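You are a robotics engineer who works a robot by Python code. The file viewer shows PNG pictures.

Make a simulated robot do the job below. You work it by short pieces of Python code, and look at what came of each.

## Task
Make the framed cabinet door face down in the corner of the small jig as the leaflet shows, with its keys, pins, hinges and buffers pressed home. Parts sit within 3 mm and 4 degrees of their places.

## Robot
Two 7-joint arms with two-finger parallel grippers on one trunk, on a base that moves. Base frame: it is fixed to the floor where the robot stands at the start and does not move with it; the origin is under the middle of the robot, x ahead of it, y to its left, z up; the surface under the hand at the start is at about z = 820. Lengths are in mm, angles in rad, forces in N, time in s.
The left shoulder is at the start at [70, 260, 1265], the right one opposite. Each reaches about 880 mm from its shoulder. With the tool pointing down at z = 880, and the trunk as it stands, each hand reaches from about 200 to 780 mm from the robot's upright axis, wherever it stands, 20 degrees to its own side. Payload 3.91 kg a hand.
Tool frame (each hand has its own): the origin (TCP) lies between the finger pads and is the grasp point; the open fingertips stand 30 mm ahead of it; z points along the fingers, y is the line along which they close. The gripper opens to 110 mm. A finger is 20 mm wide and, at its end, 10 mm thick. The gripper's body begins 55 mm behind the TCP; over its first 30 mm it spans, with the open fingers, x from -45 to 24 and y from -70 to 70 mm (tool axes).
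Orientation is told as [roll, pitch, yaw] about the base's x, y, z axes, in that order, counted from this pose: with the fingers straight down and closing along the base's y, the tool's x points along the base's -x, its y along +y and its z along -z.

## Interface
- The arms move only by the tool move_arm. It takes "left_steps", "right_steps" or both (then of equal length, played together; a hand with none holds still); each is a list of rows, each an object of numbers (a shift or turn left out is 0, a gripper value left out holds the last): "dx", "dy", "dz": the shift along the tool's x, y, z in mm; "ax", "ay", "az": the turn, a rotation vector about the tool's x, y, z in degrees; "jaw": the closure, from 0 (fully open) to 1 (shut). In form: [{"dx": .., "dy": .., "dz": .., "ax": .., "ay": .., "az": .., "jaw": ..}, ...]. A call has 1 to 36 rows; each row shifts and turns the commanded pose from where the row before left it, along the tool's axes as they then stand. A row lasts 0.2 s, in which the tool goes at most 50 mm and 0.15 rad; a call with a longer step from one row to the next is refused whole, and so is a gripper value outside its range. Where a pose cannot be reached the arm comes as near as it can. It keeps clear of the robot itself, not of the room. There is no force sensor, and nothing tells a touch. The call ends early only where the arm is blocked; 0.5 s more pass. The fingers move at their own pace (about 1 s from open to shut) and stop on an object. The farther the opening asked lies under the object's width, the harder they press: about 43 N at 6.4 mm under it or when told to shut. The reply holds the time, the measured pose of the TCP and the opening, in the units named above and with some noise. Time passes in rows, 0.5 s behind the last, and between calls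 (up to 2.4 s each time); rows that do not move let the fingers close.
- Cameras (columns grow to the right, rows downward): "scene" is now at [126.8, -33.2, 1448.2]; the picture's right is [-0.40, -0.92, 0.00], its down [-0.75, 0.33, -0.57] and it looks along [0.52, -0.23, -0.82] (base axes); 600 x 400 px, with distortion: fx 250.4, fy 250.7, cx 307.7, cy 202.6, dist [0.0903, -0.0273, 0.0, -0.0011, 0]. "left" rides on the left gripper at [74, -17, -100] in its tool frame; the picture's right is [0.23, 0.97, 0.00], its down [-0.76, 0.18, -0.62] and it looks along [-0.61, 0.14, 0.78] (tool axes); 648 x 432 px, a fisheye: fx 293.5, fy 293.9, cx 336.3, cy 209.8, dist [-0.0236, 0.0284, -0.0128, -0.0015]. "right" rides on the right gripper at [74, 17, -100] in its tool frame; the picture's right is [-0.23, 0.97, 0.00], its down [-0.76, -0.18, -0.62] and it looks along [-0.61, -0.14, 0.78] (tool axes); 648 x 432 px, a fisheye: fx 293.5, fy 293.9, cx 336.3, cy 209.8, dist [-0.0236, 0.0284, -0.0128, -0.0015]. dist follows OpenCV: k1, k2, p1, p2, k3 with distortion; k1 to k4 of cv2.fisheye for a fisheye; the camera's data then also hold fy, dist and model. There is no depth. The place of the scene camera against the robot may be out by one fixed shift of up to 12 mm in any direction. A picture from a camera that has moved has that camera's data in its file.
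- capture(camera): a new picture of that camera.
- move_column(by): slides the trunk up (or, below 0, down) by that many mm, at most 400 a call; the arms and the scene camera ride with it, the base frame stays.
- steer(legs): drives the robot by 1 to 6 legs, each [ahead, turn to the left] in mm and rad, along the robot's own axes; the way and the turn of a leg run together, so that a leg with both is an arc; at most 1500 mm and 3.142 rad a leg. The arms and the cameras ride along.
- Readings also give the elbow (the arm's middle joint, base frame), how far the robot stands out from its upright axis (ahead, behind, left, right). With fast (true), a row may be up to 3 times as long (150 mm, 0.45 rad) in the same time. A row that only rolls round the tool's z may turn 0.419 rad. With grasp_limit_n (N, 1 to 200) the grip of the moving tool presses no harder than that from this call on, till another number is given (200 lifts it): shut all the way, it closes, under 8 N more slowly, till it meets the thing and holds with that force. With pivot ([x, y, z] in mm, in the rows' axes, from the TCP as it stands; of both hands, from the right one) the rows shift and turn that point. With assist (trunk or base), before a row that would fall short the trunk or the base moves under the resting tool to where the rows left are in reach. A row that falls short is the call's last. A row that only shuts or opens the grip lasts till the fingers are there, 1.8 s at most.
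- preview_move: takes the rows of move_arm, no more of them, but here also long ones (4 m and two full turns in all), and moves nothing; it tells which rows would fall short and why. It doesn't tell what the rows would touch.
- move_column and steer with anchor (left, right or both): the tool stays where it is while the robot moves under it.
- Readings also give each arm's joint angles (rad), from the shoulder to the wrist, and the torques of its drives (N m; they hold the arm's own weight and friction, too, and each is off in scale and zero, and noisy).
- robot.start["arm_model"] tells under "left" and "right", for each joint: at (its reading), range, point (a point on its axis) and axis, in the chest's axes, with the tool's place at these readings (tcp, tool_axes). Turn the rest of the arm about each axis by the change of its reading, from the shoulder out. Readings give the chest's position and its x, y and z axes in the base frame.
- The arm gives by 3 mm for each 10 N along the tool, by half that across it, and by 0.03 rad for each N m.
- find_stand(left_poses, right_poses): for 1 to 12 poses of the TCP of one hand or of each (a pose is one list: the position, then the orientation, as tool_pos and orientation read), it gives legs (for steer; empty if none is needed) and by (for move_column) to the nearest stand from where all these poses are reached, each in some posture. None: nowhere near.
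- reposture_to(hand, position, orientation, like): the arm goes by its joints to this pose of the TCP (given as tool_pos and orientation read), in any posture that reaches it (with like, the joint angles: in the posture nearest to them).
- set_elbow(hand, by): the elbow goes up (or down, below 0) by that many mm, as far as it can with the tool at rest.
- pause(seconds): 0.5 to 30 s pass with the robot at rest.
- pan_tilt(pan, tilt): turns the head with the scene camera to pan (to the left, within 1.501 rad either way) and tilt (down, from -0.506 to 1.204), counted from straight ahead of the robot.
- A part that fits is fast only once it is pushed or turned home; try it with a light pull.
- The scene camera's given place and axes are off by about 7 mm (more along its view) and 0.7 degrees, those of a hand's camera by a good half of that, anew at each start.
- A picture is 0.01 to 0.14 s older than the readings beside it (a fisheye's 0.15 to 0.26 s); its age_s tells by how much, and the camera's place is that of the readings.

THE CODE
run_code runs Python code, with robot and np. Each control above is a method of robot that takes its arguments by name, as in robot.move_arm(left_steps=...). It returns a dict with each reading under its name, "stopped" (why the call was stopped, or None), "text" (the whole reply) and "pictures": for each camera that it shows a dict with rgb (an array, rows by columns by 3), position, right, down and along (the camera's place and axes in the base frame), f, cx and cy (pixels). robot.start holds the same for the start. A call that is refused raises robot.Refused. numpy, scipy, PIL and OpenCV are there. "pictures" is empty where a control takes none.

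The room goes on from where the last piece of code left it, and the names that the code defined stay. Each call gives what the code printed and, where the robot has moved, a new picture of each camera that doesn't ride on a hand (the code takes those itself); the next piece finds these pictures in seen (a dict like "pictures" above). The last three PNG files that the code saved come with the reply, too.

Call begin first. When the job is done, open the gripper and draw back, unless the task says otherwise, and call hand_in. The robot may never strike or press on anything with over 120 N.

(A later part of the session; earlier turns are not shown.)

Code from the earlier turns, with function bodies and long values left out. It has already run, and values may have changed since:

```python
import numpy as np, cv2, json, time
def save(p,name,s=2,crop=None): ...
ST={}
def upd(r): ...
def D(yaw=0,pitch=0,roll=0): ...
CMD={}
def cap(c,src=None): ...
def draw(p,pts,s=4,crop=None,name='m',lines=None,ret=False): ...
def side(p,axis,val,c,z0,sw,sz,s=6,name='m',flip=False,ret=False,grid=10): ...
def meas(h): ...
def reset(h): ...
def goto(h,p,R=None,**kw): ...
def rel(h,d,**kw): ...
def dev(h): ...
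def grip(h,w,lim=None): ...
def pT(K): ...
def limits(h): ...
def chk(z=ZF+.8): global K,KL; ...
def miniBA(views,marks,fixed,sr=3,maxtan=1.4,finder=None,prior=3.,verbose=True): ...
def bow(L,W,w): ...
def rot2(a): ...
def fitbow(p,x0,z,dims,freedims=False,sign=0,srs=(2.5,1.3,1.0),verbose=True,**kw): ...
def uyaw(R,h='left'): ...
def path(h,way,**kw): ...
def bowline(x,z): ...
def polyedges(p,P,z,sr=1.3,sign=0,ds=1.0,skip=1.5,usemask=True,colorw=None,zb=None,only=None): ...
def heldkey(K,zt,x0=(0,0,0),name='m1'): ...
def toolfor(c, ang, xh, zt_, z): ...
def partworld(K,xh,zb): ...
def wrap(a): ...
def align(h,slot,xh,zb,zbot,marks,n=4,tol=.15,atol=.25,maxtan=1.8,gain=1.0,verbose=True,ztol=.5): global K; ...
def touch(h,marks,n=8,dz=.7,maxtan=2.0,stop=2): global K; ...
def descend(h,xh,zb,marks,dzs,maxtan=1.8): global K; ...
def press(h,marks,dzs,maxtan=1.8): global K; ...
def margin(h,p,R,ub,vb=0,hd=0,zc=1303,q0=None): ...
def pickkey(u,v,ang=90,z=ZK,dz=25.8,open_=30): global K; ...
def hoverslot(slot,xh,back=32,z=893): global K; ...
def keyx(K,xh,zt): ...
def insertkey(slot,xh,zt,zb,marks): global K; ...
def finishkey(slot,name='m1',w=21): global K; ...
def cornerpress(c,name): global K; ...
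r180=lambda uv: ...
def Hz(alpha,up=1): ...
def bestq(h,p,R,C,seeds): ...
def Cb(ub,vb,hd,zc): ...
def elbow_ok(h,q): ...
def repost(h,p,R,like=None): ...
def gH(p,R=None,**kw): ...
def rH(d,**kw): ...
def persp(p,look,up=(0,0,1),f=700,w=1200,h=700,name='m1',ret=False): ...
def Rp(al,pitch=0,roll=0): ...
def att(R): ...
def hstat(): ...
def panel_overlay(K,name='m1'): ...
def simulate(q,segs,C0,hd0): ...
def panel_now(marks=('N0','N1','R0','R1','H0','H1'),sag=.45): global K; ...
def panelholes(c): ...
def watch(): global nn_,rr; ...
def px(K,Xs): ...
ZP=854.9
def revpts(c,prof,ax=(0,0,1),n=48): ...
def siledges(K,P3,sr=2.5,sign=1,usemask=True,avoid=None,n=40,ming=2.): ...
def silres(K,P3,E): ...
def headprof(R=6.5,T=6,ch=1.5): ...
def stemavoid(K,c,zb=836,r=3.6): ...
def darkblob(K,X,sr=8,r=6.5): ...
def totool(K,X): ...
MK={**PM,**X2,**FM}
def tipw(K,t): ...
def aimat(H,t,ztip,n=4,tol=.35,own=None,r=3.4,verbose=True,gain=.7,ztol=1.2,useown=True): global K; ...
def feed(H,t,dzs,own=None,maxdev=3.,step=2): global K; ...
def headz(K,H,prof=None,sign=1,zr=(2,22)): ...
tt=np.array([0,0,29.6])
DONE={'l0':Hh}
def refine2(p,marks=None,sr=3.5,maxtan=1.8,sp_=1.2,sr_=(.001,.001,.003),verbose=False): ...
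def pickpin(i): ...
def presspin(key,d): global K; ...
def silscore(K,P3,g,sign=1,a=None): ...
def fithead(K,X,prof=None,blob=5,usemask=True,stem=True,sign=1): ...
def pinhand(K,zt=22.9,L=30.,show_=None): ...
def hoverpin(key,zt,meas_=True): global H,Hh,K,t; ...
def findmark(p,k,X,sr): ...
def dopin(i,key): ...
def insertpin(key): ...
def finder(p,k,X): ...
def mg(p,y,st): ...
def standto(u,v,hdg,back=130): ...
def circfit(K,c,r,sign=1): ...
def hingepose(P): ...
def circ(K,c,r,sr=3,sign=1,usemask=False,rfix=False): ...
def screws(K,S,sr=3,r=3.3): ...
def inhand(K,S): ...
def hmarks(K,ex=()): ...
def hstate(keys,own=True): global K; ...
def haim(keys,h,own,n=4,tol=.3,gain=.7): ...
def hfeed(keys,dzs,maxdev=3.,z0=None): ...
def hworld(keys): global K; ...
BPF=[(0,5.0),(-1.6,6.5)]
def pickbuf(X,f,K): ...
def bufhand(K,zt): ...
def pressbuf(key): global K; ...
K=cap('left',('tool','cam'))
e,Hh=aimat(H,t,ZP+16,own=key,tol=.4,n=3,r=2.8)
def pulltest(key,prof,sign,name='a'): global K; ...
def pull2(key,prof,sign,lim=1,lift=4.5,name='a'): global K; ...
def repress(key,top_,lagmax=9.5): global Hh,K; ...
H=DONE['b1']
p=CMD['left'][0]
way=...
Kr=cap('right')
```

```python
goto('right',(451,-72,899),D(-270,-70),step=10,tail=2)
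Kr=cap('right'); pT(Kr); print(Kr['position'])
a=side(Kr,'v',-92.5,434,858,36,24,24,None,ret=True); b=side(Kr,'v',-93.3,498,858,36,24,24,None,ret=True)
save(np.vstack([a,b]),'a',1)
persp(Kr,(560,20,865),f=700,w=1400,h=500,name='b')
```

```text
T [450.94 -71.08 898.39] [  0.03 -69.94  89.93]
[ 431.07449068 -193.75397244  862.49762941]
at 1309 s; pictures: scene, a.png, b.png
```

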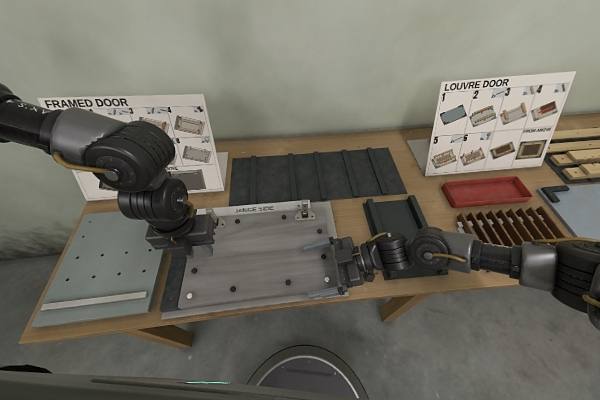

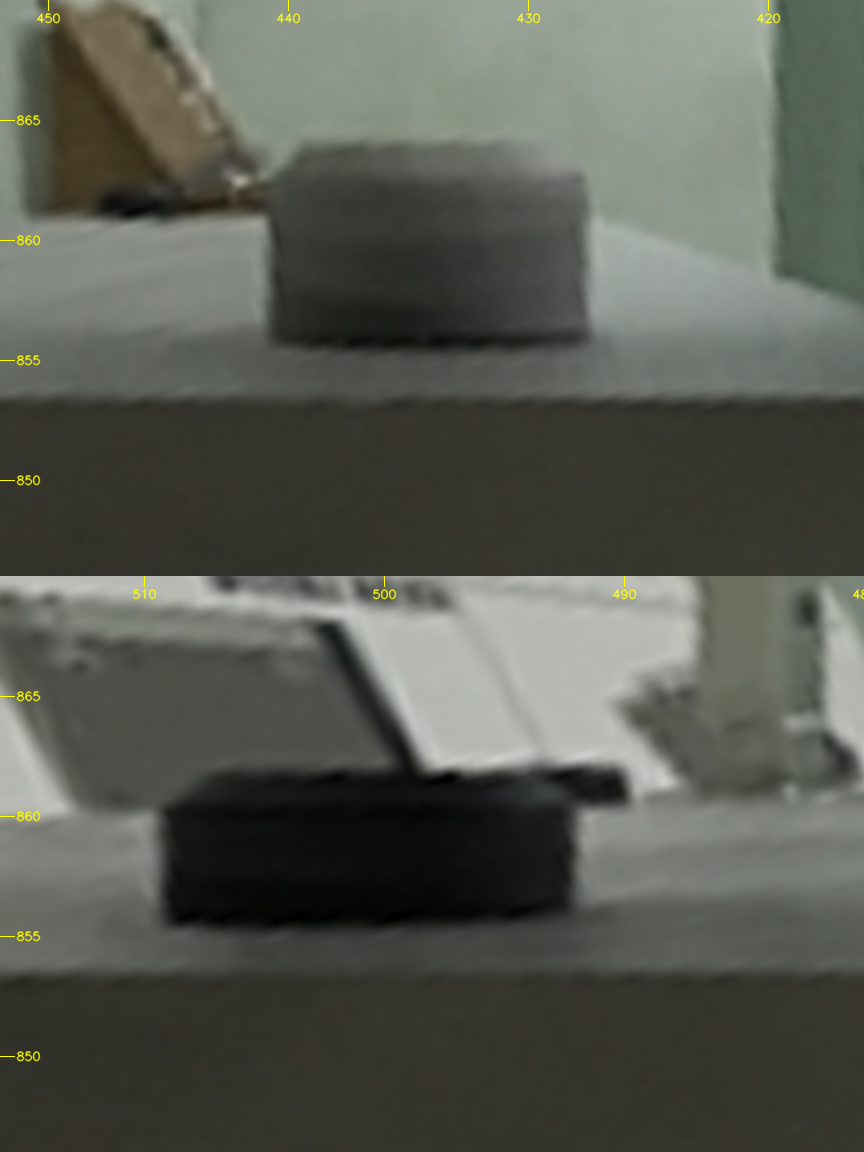

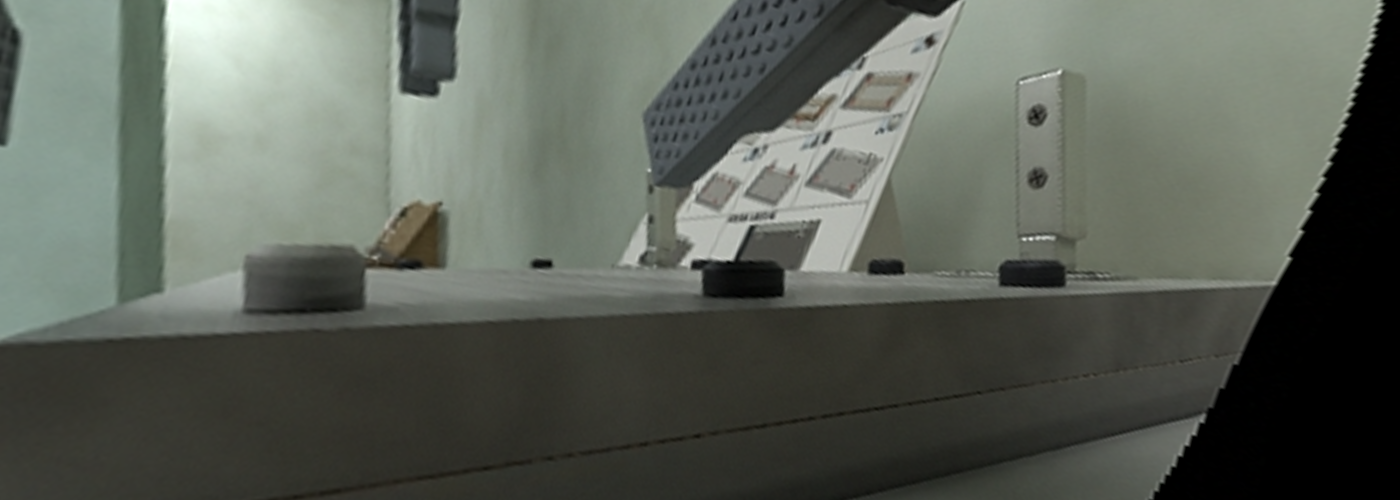

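```python
KS0=Kr
path('right',[((451,-85,930),D(-270,-70),10),((451,-150,935),D(-270,-58)),((451,-178,903),D(-270,-55),12)],tail=1); print(limits('right'))
H=DONE['b1']
way=[((480,80,975),D(-130)),((H[0],H[1]+30,945),D(-90)),((H[0],H[1],910),D(-90),12)]
path('left',way,dry=True)
path('left',way[:2],tail=2,quiet=True); print(limits('left'))
Kr=cap('right'); save(Kr,'a',2)
```

```text
[1.91606 1.13843 0.78763 0.71927 1.01208 1.75413 2.31297]
17 every row is in reach
[1.46806 0.33143 0.58263 0.56327 0.25108 1.78913 0.80597]
at 1315 s; pictures: scene, a.png
```

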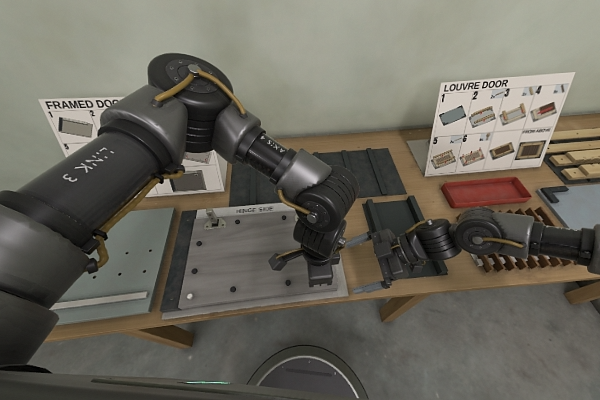

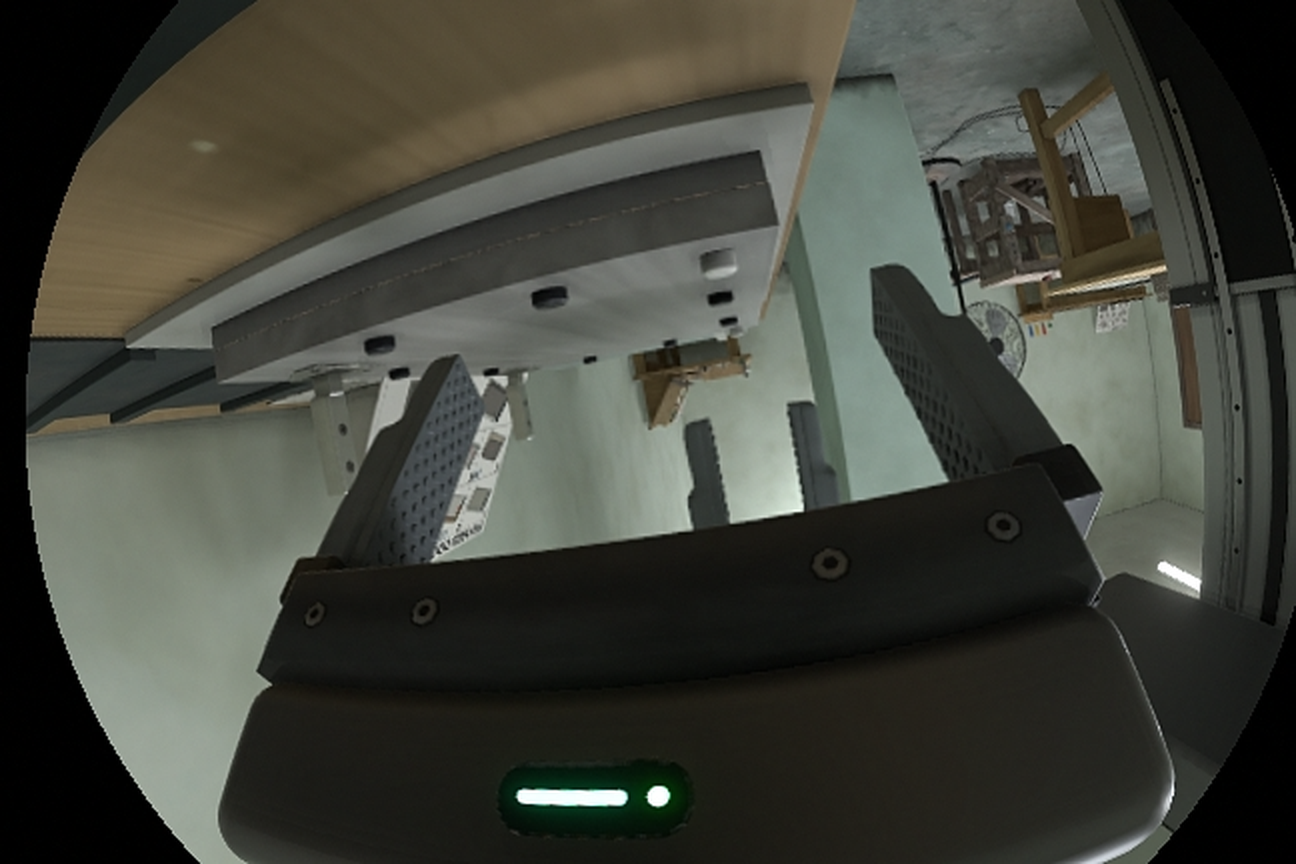

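```python
def sv(): 
    k=cap('right',('tool','cam')); return side(k,'v',-92.5,436,852,56,56,6,None,ret=True,grid=20)
goto('left',(H[0],H[1],910),D(-90),step=12,tail=2,quiet=True)
key='b1'; Hh=DONE[key]; F=[sv()]
grip('left',0,60)
aimat(Hh,tt,863+3,own='x',useown=False,tol=.8,n=2,ztol=1.5)
feed(Hh,tt,[0,4,4,4,3],maxdev=11,step=2.5); F.append(sv())
rel('left',[0,0,26],free=False,quiet=True,tail=1,step=10); grip('left',32,20); F.append(sv())
def pull3(lim=1,lift=4.5,n=3):
    global K
    aimat(Hh,tt,ZP+2.2,own='x',useown=False,tol=.5,n=3,ztol=.6)
    grip('left',18,20); grip('left',0,lim)
    for i in range(5):
        if ST['left_grip_width']>14.2: upd(robot.pause(seconds=1))
    F=[sv()]; print(meas('left')[0].round(2),ST['left_grip_width'],ST['left_joint torques'][:4])
    for j in range(n):
        rel('left',[0,0,lift/n],tail=2,free=False,quiet=True); F.append(sv()); print(meas('left')[0].round(2),ST['left_grip_width'],ST['left_joint torques'][:4])
    grip('left',32,20); F.append(sv()); return F
F+=pull3()
save(np.vstack([np.hstack(F[:4]),np.hstack(F[4:8])]),'a',1)
```

```text
left width 0.0
 marks 4 tip [434.43 -89.91 880.34] own None None err [ -0.04  -2.49 -14.34]
 marks 3 tip [434.18 -92.24 867.64] own None None err [ 0.21 -0.16 -1.64]
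 marks 3 tip [434.63 -92.59 866.03] own None None err [-0.24  0.19 -0.03]
 down 0 depth -11.2 off [ 0.18 -0.09] lag 0.0 3 [19.22, -1.46, 7.32, 2.17, 0.07, 0.1] 0.0
 down 4 depth -8.9 off [-0.62  0.26] lag 1.71 3 [18.34, -1.1, 6.71, 1.16, 0.08, 0.0] 0.0
 down 4 depth -8.76 off [-0.64  0.18] lag 5.56 3 [14.05, -2.32, 4.17, 1.47, 0.6, 0.21] 0.0
 down 4 depth -8.59 off [-0.65  0.17] lag 9.4 3 [11.1, -1.18, 2.62, 1.45, 0.7, 0.36] 0.0
 down 3 depth -8.39 off [-0.52  0.33] lag 12.19 3 [9.72, -2.4, 1.35, 0.91, 1.13, 0.18] 0.0
left width 32.0
 marks 4 tip [433.9  -92.87 877.18] own None None err [  0.49   0.46 -20.08]
 marks 2 tip [433.94 -92.29 858.74] own None None err [ 0.45 -0.11 -1.64]
 marks 2 tip [433.88 -91.37 858.25] own None None err [ 0.51 -1.03 -1.15]
 marks 2 tip [434.   -91.52 856.97] own None None err [ 0.39 -0.88  0.13]
left width 19.8
left width 12.5
[434.97 -93.88 885.69] 12.5 [19.27, -1.77, 7.33, 1.87]
[434.69 -94.28 887.85] 12.5 [20.13, -1.12, 7.15, 1.06]
[434.42 -94.25 889.9 ] 12.5 [19.58, -1.44, 6.98, 1.42]
[435.73 -94.37 891.07] 12.5 [20.57, -0.78, 7.39, 1.12]
left width 32.3
at 1333 s; pictures: scene, a.png
```

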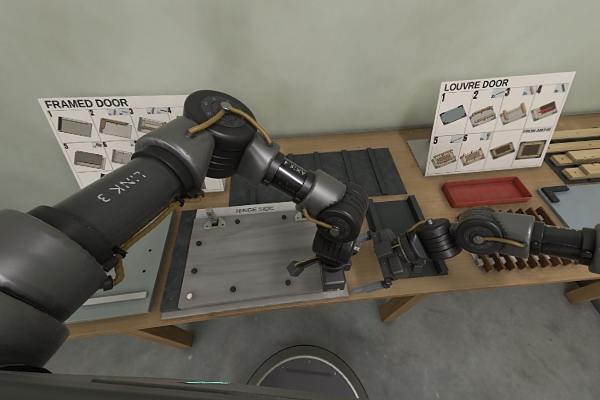

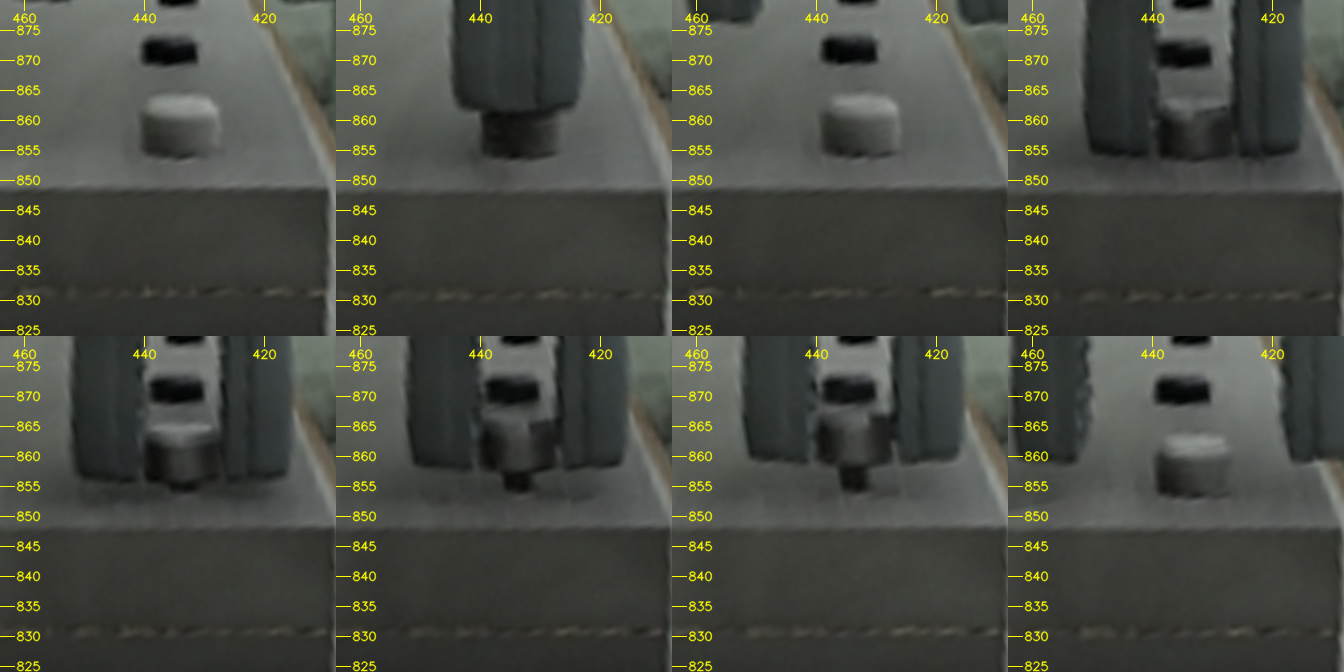

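```python
rel('left',[0,0,20],free=False,quiet=True,tail=1,step=10)
key='r1'; Hh=DONE[key]
goto('left',(Hh[0],Hh[1],912),D(-90),tail=2,quiet=True)
def sv(u=498,v=-93.3): 
    k=cap('right',('tool','cam')); return side(k,'v',v,u,852,56,56,6,None,ret=True,grid=20)
MK.pop('Pr1',None)
_a=aimat
def pull3(lim=1,lift=4.5,n=3,h=2.2):
    global K
    aimat(Hh,tt,ZP+h,own='x',useown=False,tol=.5,n=3,ztol=.6)
    grip('left',19,20); grip('left',0,lim)
    for i in range(5):
        if ST['left_grip_width']>14.6: upd(robot.pause(seconds=1))
    F=[sv()]; print(meas('left')[0].round(2),ST['left_grip_width'],ST['left_joint torques'][:4])
    for j in range(n):
        rel('left',[0,0,lift/n],tail=2,free=False,quiet=True); F.append(sv()); print(meas('left')[0].round(2),ST['left_grip_width'],ST['left_joint torques'][:4])
    grip('left',32,20); F.append(sv()); return F
F=pull3(1,3.6,3,1.6)
MK['Pr1']=np.r_[Hh[:2],860.9]
save(np.hstack(F),'a',1)
```

```text
marks 3 tip [497.03 -91.28 881.4 ] own None None err [  1.08  -1.97 -24.9 ]
 marks 3 tip [497.77 -93.15 859.68] own None None err [ 0.34 -0.1  -3.18]
 marks 3 tip [497.97 -92.76 856.53] own None None err [ 0.14 -0.5  -0.03]
 marks 3 tip [498.91 -93.14 857.18] own None None err [-0.79 -0.12 -0.68]
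left width 20.6
left width 13.1
[499.01 -94.64 886.73] 13.1 [20.59, -1.76, 7.31, 0.83]
[498.11 -95.27 887.45] 13.4 [22.94, -1.02, 9.03, 0.19]
[498.87 -95.22 888.87] 13.4 [22.98, -1.46, 7.9, 0.46]
[499.06 -95.35 891.08] 0.1 [20.84, -1.11, 7.08, 1.1]
left width 32.0
at 1345 s; pictures: scene, a.png
```

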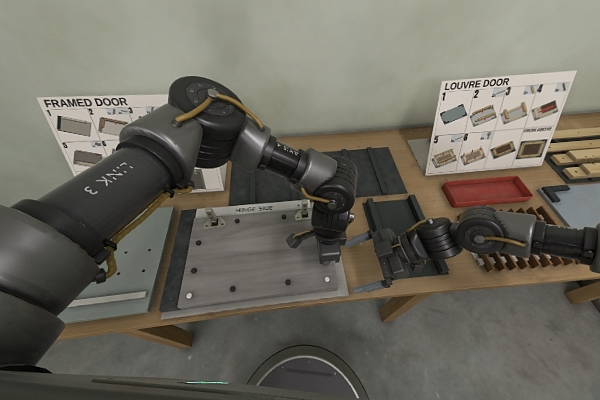

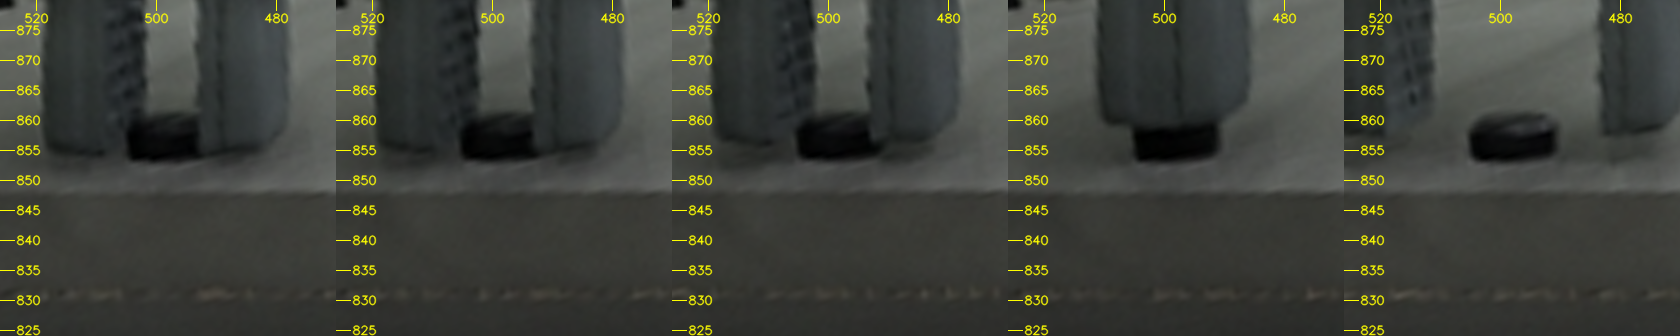

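```python
p=CMD['left'][0]
way=[((p[0],p[1]+20,968),D(-90),20),((570,-20,970),D(-150)),((646.7,-56,965),D(-180))]
path('left',way,dry=True); path('left',way,tail=2,quiet=True,jaw=46); print(limits('left'))
way=[((470,-180,925),D(-270,-55)),((640,-180,925),D(-270,-55)),((655,-180,905),D(-270,-55),12)]
path('right',way,dry=True); path('right',way,tail=2); print(limits('right'))
Kr=cap('right'); save(Kr,'a',2)
K=refine2(cap('left',('tool','cam')),verbose=True); pT(K); draw(K,[(646.7,-56,918.5)],4,(220,50,450,260),'b')
```

```text
19 every row is in reach
[1.30006 0.39143 0.35963 1.17127 0.49908 1.78213 2.97897]
9 every row is in reach
[1.76106 0.67743 0.74663 0.82709 0.88008 1.20113 2.38597]
refine ['Pl0', 'Ph1', 'Ph0', 'Pl1', 'f1'] [ 0.82  1.8  -0.14] [-0.1 -0.3 -1.9] res 0.24
T [647.07 -54.97 963.85] [ -0.12   0.21 179.87]
at 1352 s; pictures: scene, a.png, b.png
```

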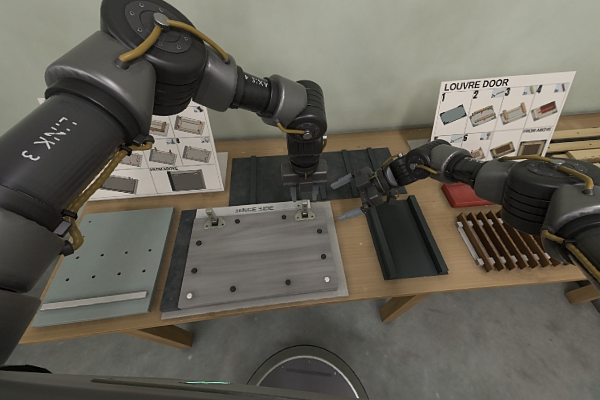

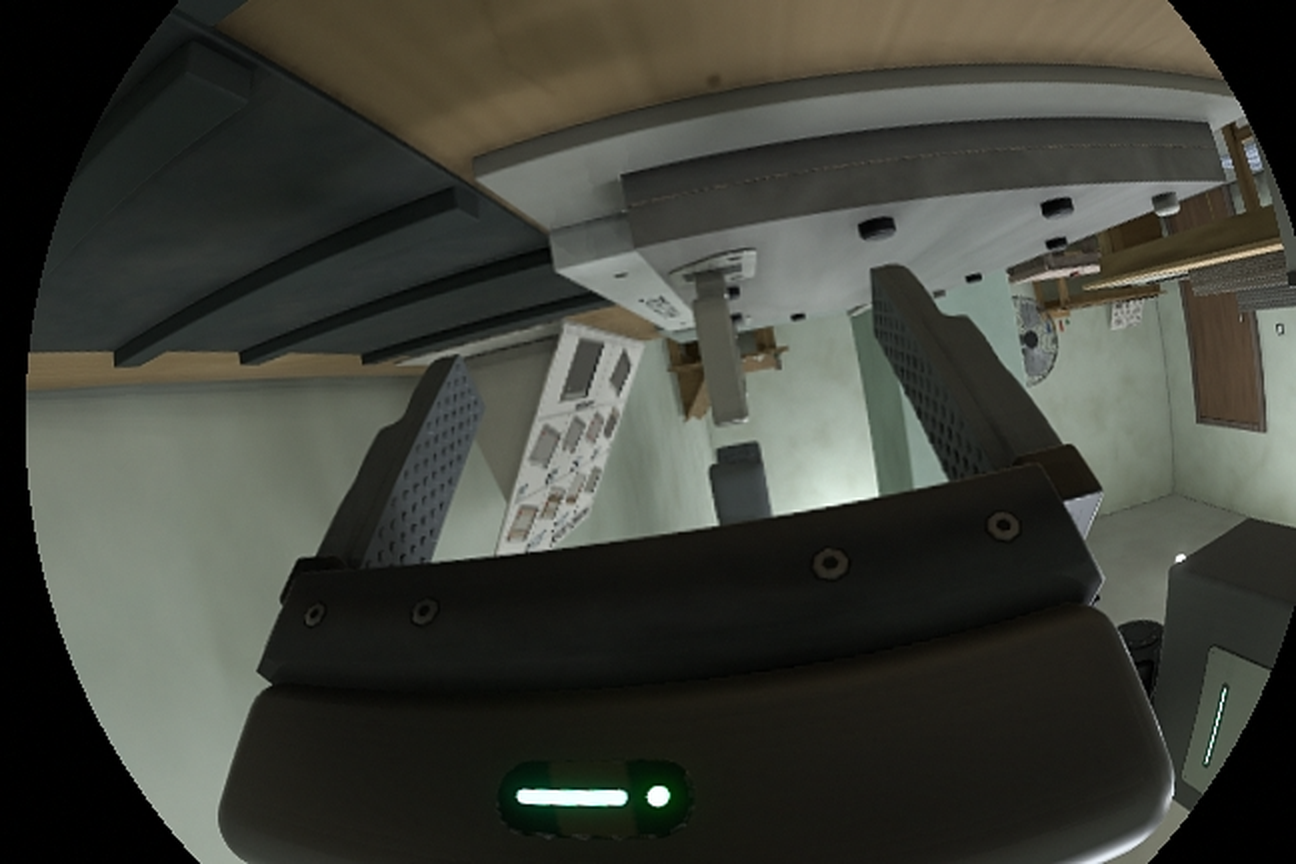

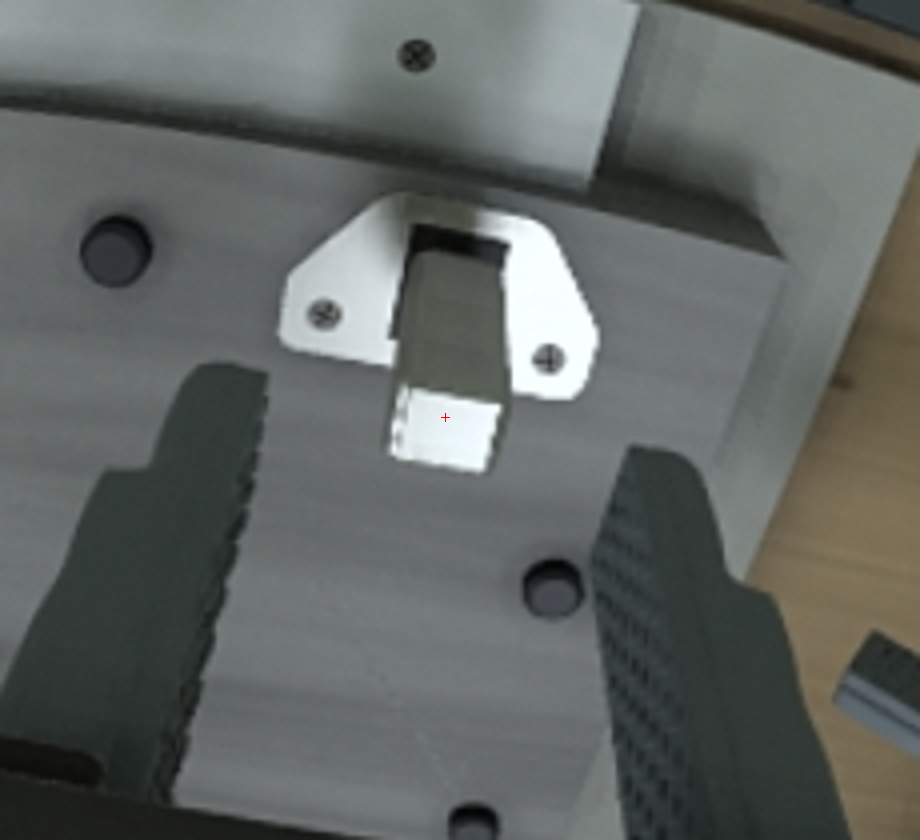

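```python
def sv(u=645,v=-56,z=866): 
    k=cap('right',('tool','cam')); return side(k,'v',v,u,z,64,56,5,None,ret=True,grid=20)
Hh=np.array([646.2,-55.95,ZP])
rel('left',[-.8,-1,-40],step=15,tail=2,free=False,quiet=True)
aimat(Hh,tt,872,own='x',useown=False,tol=.35,n=4,ztol=1.5,gain=.6)
F=[sv()]; print(meas('left')[0].round(2),ST['left_joint torques'])
grip('left',22,20); grip('left',0,1.5)
for i in range(4):
    if ST['left_grip_width']>17.6: upd(robot.pause(seconds=1))
F.append(sv()); print(meas('left')[0].round(2),ST['left_grip_width'],ST['left_joint torques'])
for j in range(3):
    rel('left',[0,0,1.6],tail=2,free=False,quiet=True); F.append(sv()); print(meas('left')[0].round(2),ST['left_grip_width'],ST['left_joint torques'])
save(np.hstack(F),'a',1)
```

```text
marks 3 tip [645.29 -56.58 895.18] own None None err [  0.91   0.63 -23.18]
 marks 3 tip [646.16 -55.6  875.36] own None None err [ 0.04 -0.35 -3.36]
 marks 3 tip [646.3  -55.66 871.58] own None None err [-0.1  -0.29  0.42]
[646.83 -56.19 900.81] [24.99, -0.07, 5.99, -0.96, -0.03, 0.01, 0.1]
left width 22.0
left width 16.9
[646.33 -57.55 901.39] 16.9 [24.0, 0.43, 6.65, -1.31, 0.14, -0.06, 0.1]
[645.61 -57.41 901.19] 16.9 [26.01, -0.34, 6.38, -2.21, -0.08, -0.1, 0.05]
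[646.24 -57.13 903.92] 16.8 [27.54, 0.24, 7.24, -1.74, 0.25, -0.19, 0.12]
[646.63 -56.91 904.83] 16.8 [26.97, -0.85, 7.23, -2.21, 0.0, -0.03, 0.13]
at 1361 s; pictures: scene, a.png
```

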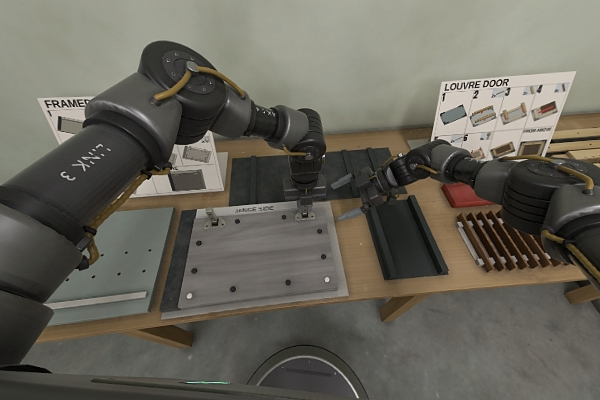

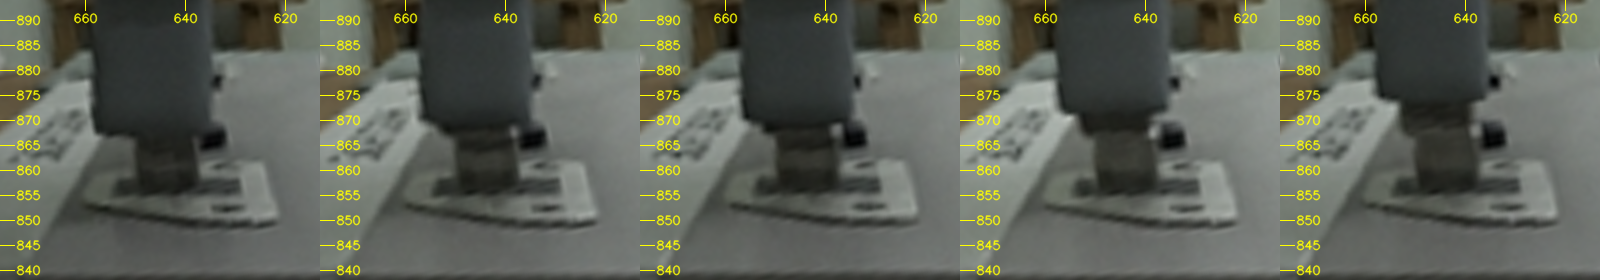

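```python
def sv2():
    k=cap('right',('tool','cam')); return side(k,'v',-85,640,850,76,76,5,None,ret=True,grid=20)
grip('left',24,20); rel('left',[0,-.5,-4.8],tail=2,free=False,quiet=True)
grip('left',0,25)
F=[sv2()]; print(meas('left')[0].round(2),dev('left')[0],ST['left_grip_width'],ST['left_joint torques'])
for j in range(3):
    rel('left',[0,0,1.5],tail=2,free=False,quiet=True); F.append(sv2()); print(meas('left')[0].round(2),dev('left')[0],ST['left_grip_width'],ST['left_joint torques'])
save(np.hstack(F),'a',1)
```

```text
left width 24.2
left width 16.7
[645.92 -56.73 900.48] [-0.8   0.62 -0.51] 16.7 [24.3, -1.02, 6.15, -1.71, 0.16, 0.07, 0.11]
[645.92 -56.73 900.48] [-0.8   0.62 -2.01] 16.7 [26.29, 0.12, 6.45, -2.18, 0.08, 0.06, -0.01]
[645.96 -56.71 900.48] [-0.75  0.64 -3.51] 16.7 [28.44, 0.05, 7.83, -2.25, 0.17, -0.29, 0.08]
[645.85 -57.55 905.08] [-0.86 -0.2  -0.41] 16.7 [24.82, 0.61, 6.6, -1.74, 0.12, -0.15, 0.11]
at 1366 s; pictures: scene, a.png
```

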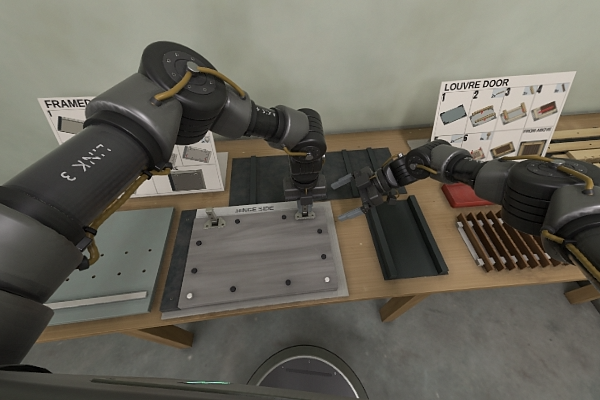

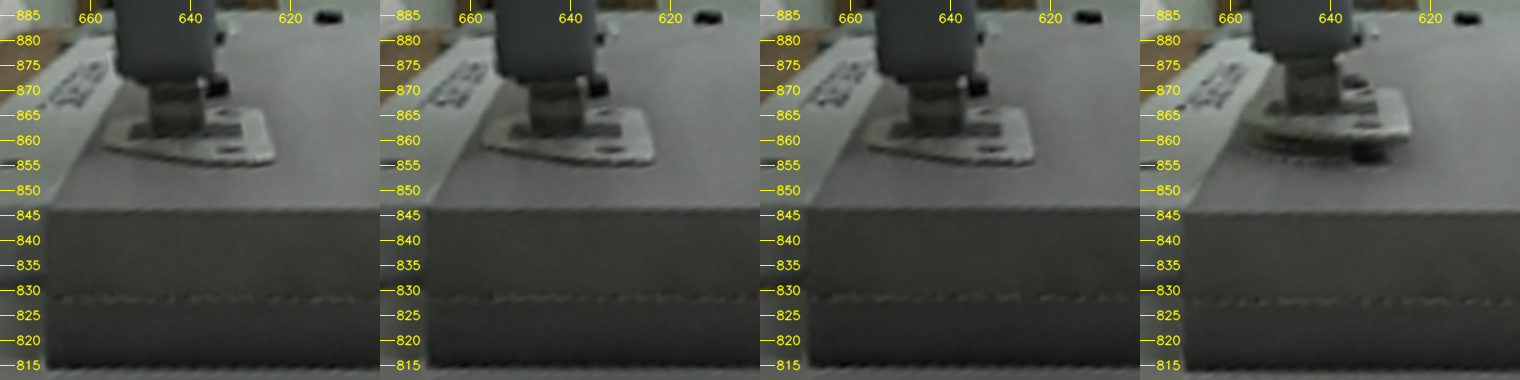

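```python
F=[]
for j,dz in enumerate([1.5,1,1,1,1,1,1,3,3,2.5]):
    rel('left',[0,0,-dz],tail=2,free=False,quiet=True,step=2); print(dz,meas('left')[0].round(2),dev('left')[0],ST['left_grip_width'],ST['left_joint torques'][:4])
    if j in (2,4,9): F.append(sv2())
lag=dev('left')[0][2]
rel('left',[0,0,lag-.8],tail=2,free=False,quiet=True,step=3); print(dev('left')[0])
grip('left',46,40); F.append(sv2())
save(np.hstack(F),'a',1)
```

```text
1.5 [645.86 -56.71 903.68] [-0.85  0.64 -0.31] 16.7 [24.47, -0.52, 6.67, -0.64]
1 [645.81 -57.51 902.07] [-0.91 -0.16 -0.92] 16.7 [24.97, -0.17, 6.62, -0.58]
1 [645.14 -57.38 900.32] [-1.57 -0.03 -1.67] 16.7 [24.32, -0.82, 6.02, -1.46]
1 [645.02 -57.3  899.82] [-1.69  0.04 -1.17] 16.7 [24.82, -0.21, 6.6, -0.77]
1 [645.15 -57.06 899.91] [-1.56  0.29 -0.08] 16.7 [22.58, -0.34, 6.07, -0.69]
1 [645.11 -57.06 899.9 ] [-1.6   0.29  0.91] 16.7 [21.15, -0.95, 5.46, -0.67]
1 [645.11 -57.06 899.85] [-1.6   0.29  1.86] 16.7 [20.85, -0.63, 5.82, 0.53]
3 [645.11 -57.06 899.85] [-1.6   0.29  4.86] 16.7 [18.05, -0.93, 4.07, 0.69]
3 [645.15 -57.09 899.82] [-1.56  0.26  7.83] 16.7 [15.41, -1.33, 3.86, 0.02]
2.5 [644.9  -56.76 899.51] [-1.81  0.59 10.02] 16.8 [11.57, -1.64, 2.04, 1.2]
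[-1.78  0.52  0.75]
left width 45.6
at 1376 s; pictures: scene, a.png
```

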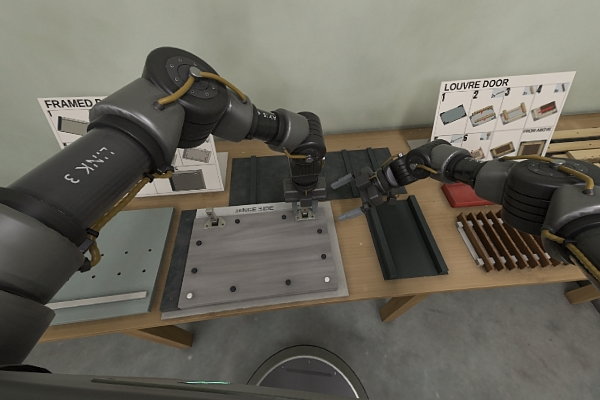

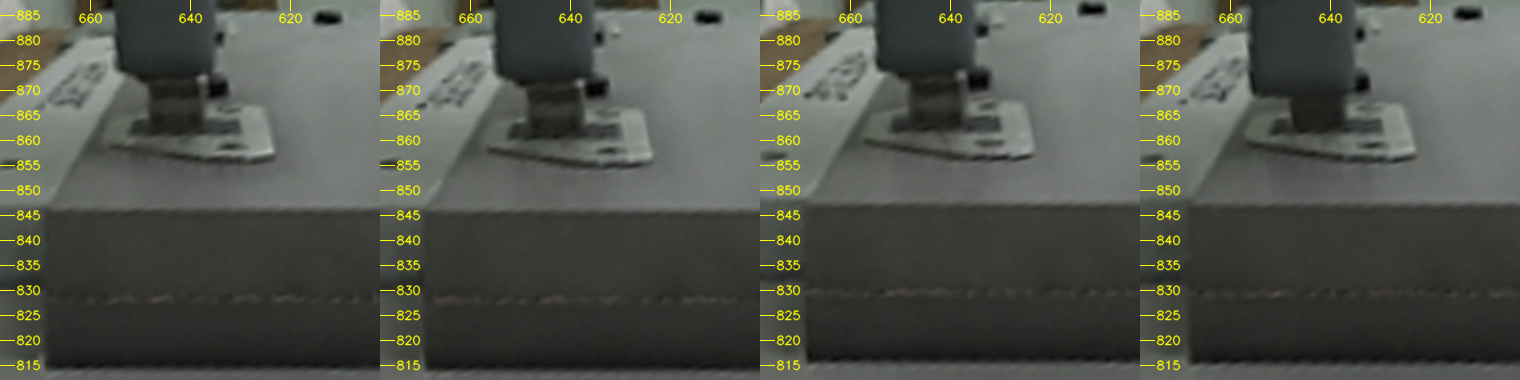

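```python
rel('left',[-1.2,.3,0],tail=2,free=False,quiet=True)
grip('left',24,20); grip('left',0,25)
F=[sv2()]; d0=dev('left')[0]; print(meas('left')[0].round(2),d0,ST['left_grip_width'],ST['left_joint torques'][:4])
tot=0
for dz in (1.3,.8,.6):
    rel('left',[0,0,dz],tail=2,free=False,quiet=True); tot+=dz; F.append(sv2()); print(meas('left')[0].round(2),dev('left')[0],ST['left_grip_width'],ST['left_joint torques'][:4])
save(np.hstack(F),'a',1)
```

```text
left width 25.6
left width 16.4
[645.66 -56.94 896.89] [ 0.15  0.11 -1.82] 16.4 [23.6, -0.66, 6.35, 0.15]
[645.57 -56.93 896.92] [ 0.06  0.11 -3.09] 16.4 [23.56, -1.26, 6.2, -0.41]
[645.31 -57.11 896.93] [-0.2  -0.06 -3.88] 16.4 [26.28, -0.64, 7.04, -1.1]
[645.67 -56.75 896.9 ] [ 0.16  0.29 -4.51] 16.4 [28.15, 1.1, 6.67, -1.98]
at 1381 s; pictures: scene, a.png
```

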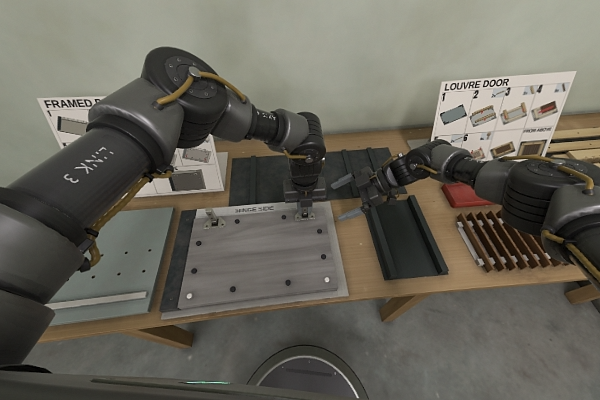

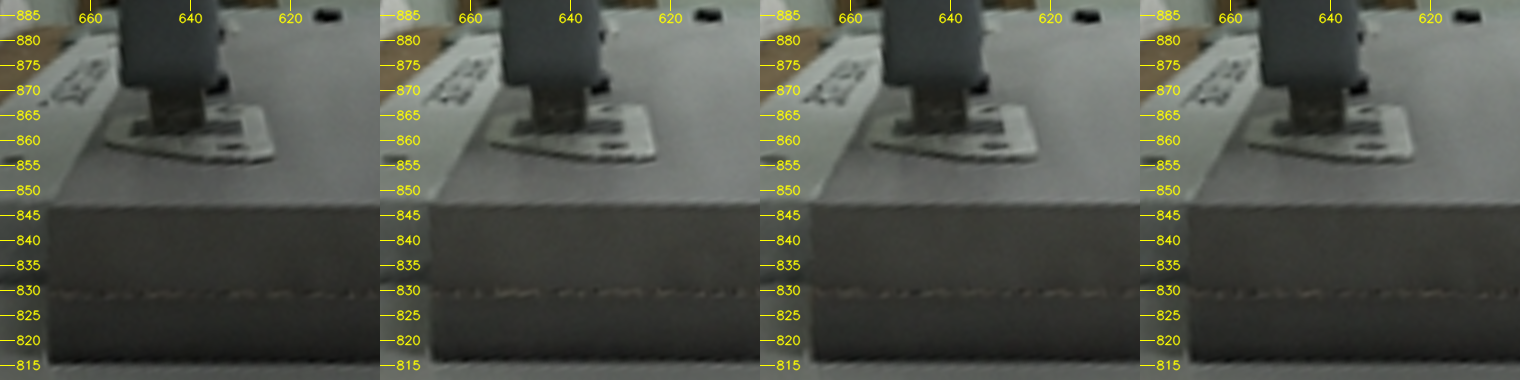

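```python
rel('left',[0,0,-3.2],tail=1,free=False,quiet=True,step=2); print(dev('left')[0])
rel('left',[0,0,-7.5],tail=2,free=False,quiet=True,step=2); print(meas('left')[0].round(2),dev('left')[0],ST['left_joint torques'][:4])
rel('left',[0,0,6.8],tail=2,free=False,quiet=True,step=3); print(dev('left')[0],ST['left_joint torques'][:4])
grip('left',46,40); F=[sv2()]
p=CMD['left'][0]; goto('left',(p[0],p[1],968),D(-180),step=15,quiet=True); F.append(sv2()); save(np.hstack(F),'a',1)
H=DONE['b1']
path('right',[((640,-180,925),D(-270,-55),12),((470,-180,925),D(-270,-55)),((451,-178,903),D(-270,-55),12)],tail=1)
path('left',[((560,-10,970),D(-150)),((H[0],H[1]+25,945),D(-90)),((H[0],H[1],910),D(-90),12)],tail=2,quiet=True); grip('left',32,20)
```

```text
[ 0.17  0.26 -1.31]
[645.69 -56.73 896.88] [0.17 0.32 6.17] [17.61, -0.66, 3.38, 0.47]
[ 0.16  0.3  -0.61] [22.54, -0.28, 5.99, -0.85]
left width 45.5
left width 33.7
at 1394 s; pictures: scene, a.png
```

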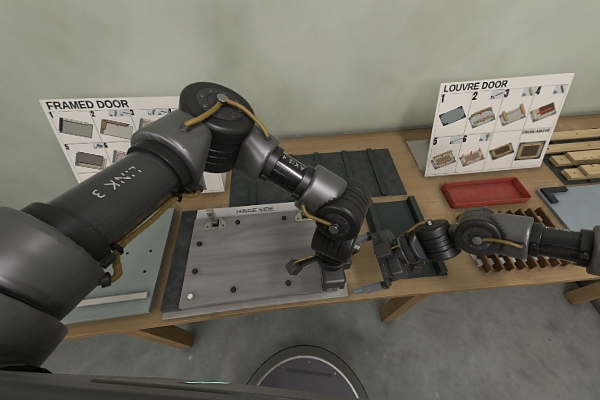

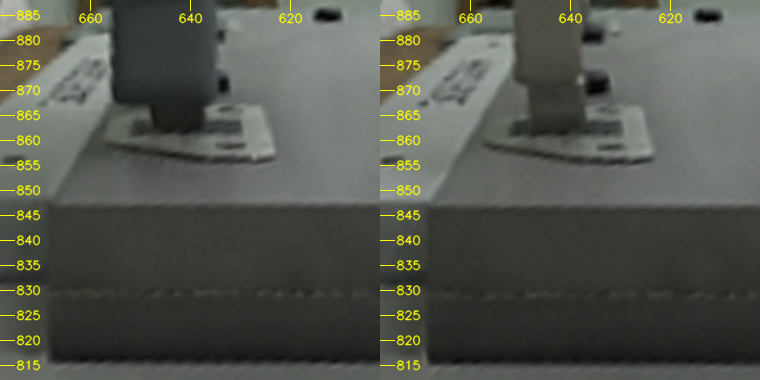

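```python
def sv(u=436,v=-92.5): 
    k=cap('right',('tool','cam')); return side(k,'v',v,u,860,44,36,6,None,ret=True,grid=20)
key='b1'; Hh=DONE[key].copy(); 
K=refine2(cap('left',('tool','cam'))); c,n,r=headz(K,Hh,BPF,sign=-1); print(c)
aimat(Hh+[-.3,0,0],tt,ZP+2.8,own='x',useown=False,tol=.35,n=4,ztol=.7,gain=.6)
grip('left',19,20); m0=meas('left')[0]; grip('left',0,20); print(m0.round(2))
def st(): print(meas('left')[0].round(2),dev('left')[0],ST['left_grip_width'],ST['left_joint torques'][:4])
F=[sv()]; st()
for j in range(7):
    rel('left',[0,0,.6],tail=2,free=False,quiet=True); F.append(sv()); st()
save(np.vstack([np.hstack(F[:4]),np.hstack(F[4:8])]),'a',1)
```

```text
[433.66 -92.98 861.27]
 marks 4 tip [434.1  -89.49 878.97] own None None err [ -0.01  -2.91 -21.27]
 marks 3 tip [434.33 -92.25 859.8 ] own None None err [-0.24 -0.15 -2.1 ]
 marks 2 tip [433.18 -92.6  857.28] own None None err [0.91 0.2  0.42]
 marks 2 tip [433.12 -92.64 857.4 ] own None None err [0.97 0.24 0.3 ]
 marks 3 tip [433.99 -92.16 857.65] own None None err [ 0.09 -0.24  0.05]
left width 18.7
left width 12.1
[434.93 -93.93 887.77]
[434.48 -94.74 887.98] [-0.55  0.16 -1.01] 12.1 [19.19, -1.87, 7.54, 1.29]
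[434.89 -94.59 888.23] [-0.14  0.31 -1.36] 12.1 [19.21, -1.66, 7.02, 1.9]
[435.89 -94.47 889.  ] [ 0.86  0.43 -1.19] 12.1 [19.49, -1.28, 7.69, 1.32]
[436.   -94.48 889.  ] [ 0.98  0.42 -1.79] 12.1 [19.36, -1.78, 7.44, 1.95]
[434.7  -93.81 890.67] [-0.33  1.09 -0.72] 12.1 [19.79, -2.3, 7.5, 1.85]
[434.79 -93.81 890.94] [-0.23  1.09 -1.05] 12.1 [19.11, -1.04, 7.33, 2.08]
[434.17 -93.99 891.71] [-0.86  0.91 -0.88] 12.1 [19.55, -2.53, 7.54, 1.83]
[434.55 -94.29 892.09] [-0.48  0.61 -1.1 ] 12.1 [18.92, -2.08, 7.22, 1.74]
at 1405 s; pictures: scene, a.png
```

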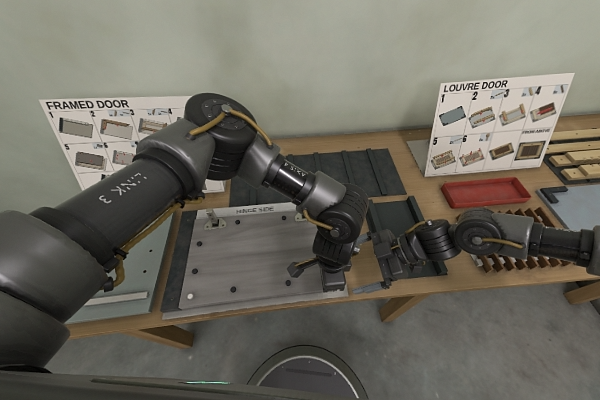

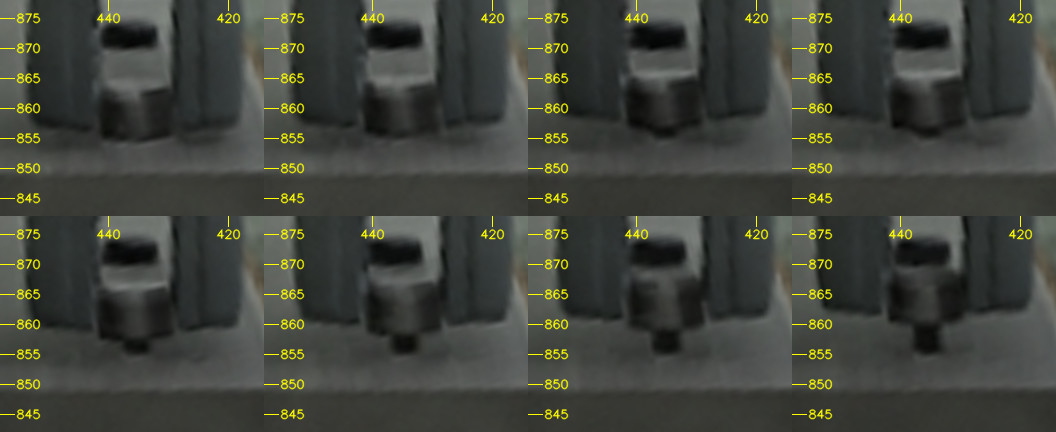

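```python
rel('left',[0,0,2.5],tail=2,free=False,quiet=True); st()
F=[sv()]
for dz in (3,2,1,.7,.7,.7,1,1.5,1.5):
    rel('left',[0,0,-dz],tail=2,free=False,quiet=True,step=1.5); st()
F.append(sv()); print('up')
lag=dev('left')[0][2]
rel('left',[0,0,lag+.3],tail=2,free=False,quiet=True,step=1.5); st(); F.append(sv())
z0=meas('left')[0][2]
for j in range(5):
    rel('left',[0,0,.5],tail=2,free=False,quiet=True); F.append(sv()); st()
save(np.vstack([np.hstack(F[:4]),np.hstack(F[4:8])]),'a',1)
```

```text
[434.55 -95.12 894.22] [-0.48 -0.22 -1.47] 12.1 [19.48, -1.25, 7.53, 1.81]
[433.87 -94.2  892.18] [-1.16  0.7  -0.51] 12.1 [18.91, -2.45, 7.41, 1.86]
[433.83 -93.96 890.76] [-1.2   0.94  0.07] 12.1 [18.96, -2.38, 7.6, 2.28]
[435.65 -93.51 889.21] [ 0.63  1.39 -0.48] 12.1 [19.0, -0.69, 6.92, 1.43]
[434.77 -93.87 888.18] [-0.26  1.03 -0.81] 12.1 [18.55, -1.8, 7.32, 1.39]
[434.76 -93.87 888.18] [-0.26  1.03 -0.11] 12.1 [19.23, -2.14, 6.78, 1.71]
[434.43 -94.04 886.41] [-0.6   0.86 -1.18] 12.1 [19.42, -1.02, 7.34, 1.22]
[434.53 -94.17 887.26] [-0.49  0.73  0.67] 12.1 [18.59, -0.27, 5.32, 1.45]
[434.5  -94.14 887.22] [-0.53  0.75  2.13] 12.1 [17.53, -1.0, 4.96, 1.37]
[434.46 -94.19 887.16] [-0.57  0.7   3.57] 12.1 [16.95, -1.27, 4.66, 0.35]
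up
[434.53 -94.13 887.18] [-0.49  0.77 -0.28] 12.1 [17.49, -1.58, 6.01, 1.4]
[434.54 -94.14 887.14] [-0.49  0.76 -0.82] 12.1 [18.86, -1.3, 5.8, 1.58]
[434.58 -94.16 887.15] [-0.45  0.74 -1.31] 12.1 [19.65, 0.0, 6.19, 1.13]
[434.54 -94.3  887.26] [-0.49  0.6  -1.71] 12.1 [20.79, -0.55, 6.95, 1.4]
[434.52 -94.21 887.26] [-0.51  0.68 -2.2 ] 12.1 [20.9, -0.03, 6.81, 1.41]
[434.53 -94.2  887.26] [-0.5   0.7  -2.71] 12.1 [21.36, 0.02, 7.49, 1.46]
at 1417 s; pictures: scene, a.png
```

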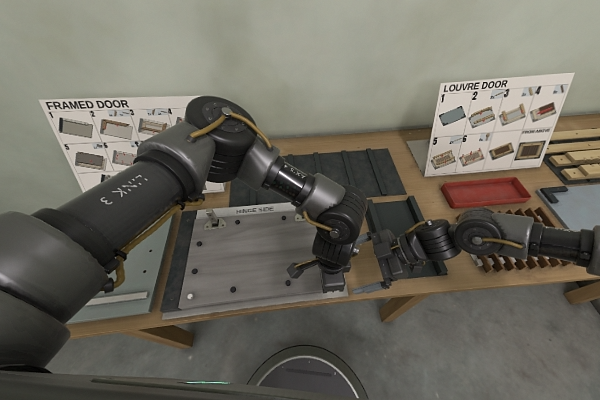

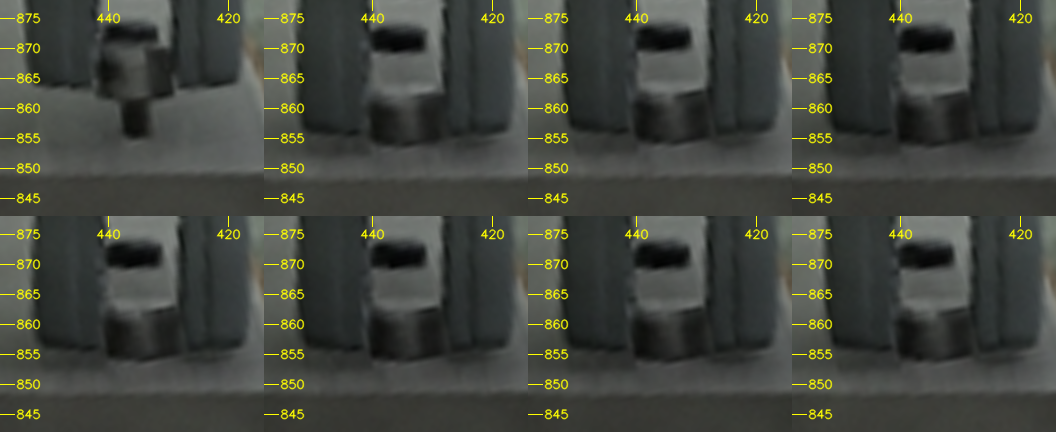

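```python
def probe(n=8,dz=.5,stop=True):
    z0=meas('left')[0][2]; out=[]
    for j in range(n):
        rel('left',[0,0,dz],tail=2,free=False,quiet=True); m=meas('left')[0]; out.append((round(m[2]-z0,2),dev('left')[0][2],ST['left_joint torques'][0]))
        if stop and m[2]-z0>1.0: break
    print('probe (rise,dev,tq1)',[tuple(float(b) for b in a) for a in out]); return out[-1][0]>1.0
def pushhome(maxlag=3.5):
    for j in range(14):
        rel('left',[0,0,-1.2],tail=2,free=False,quiet=True)
        if dev('left')[0][2]>maxlag: break
    st(); lag=dev('left')[0][2]; rel('left',[0,0,lag+.6],tail=2,free=False,quiet=True,step=1.5); st()
F=[]
popped=probe(8); F.append(sv())
pushhome(); F.append(sv())
popped=probe(10); F.append(sv())
save(np.hstack(F),'a',1)
```

```text
probe (rise,dev,tq1) [(-0.01, -3.22, 21.31), (2.77, -0.94, 20.89)]
[434.15 -94.96 886.63] [-0.87 -0.07  4.07] 12.1 [16.29, -1.88, 4.87, 1.07]
[434.62 -94.8  887.15] [-0.4   0.09 -0.08] 12.1 [19.44, -2.13, 7.63, 1.1]
probe (rise,dev,tq1) [(0.03, -0.56, 19.51), (0.53, -0.55, 19.5), (0.44, -1.14, 19.8), (1.23, -0.86, 20.06)]
at 1427 s; pictures: scene, a.png
```

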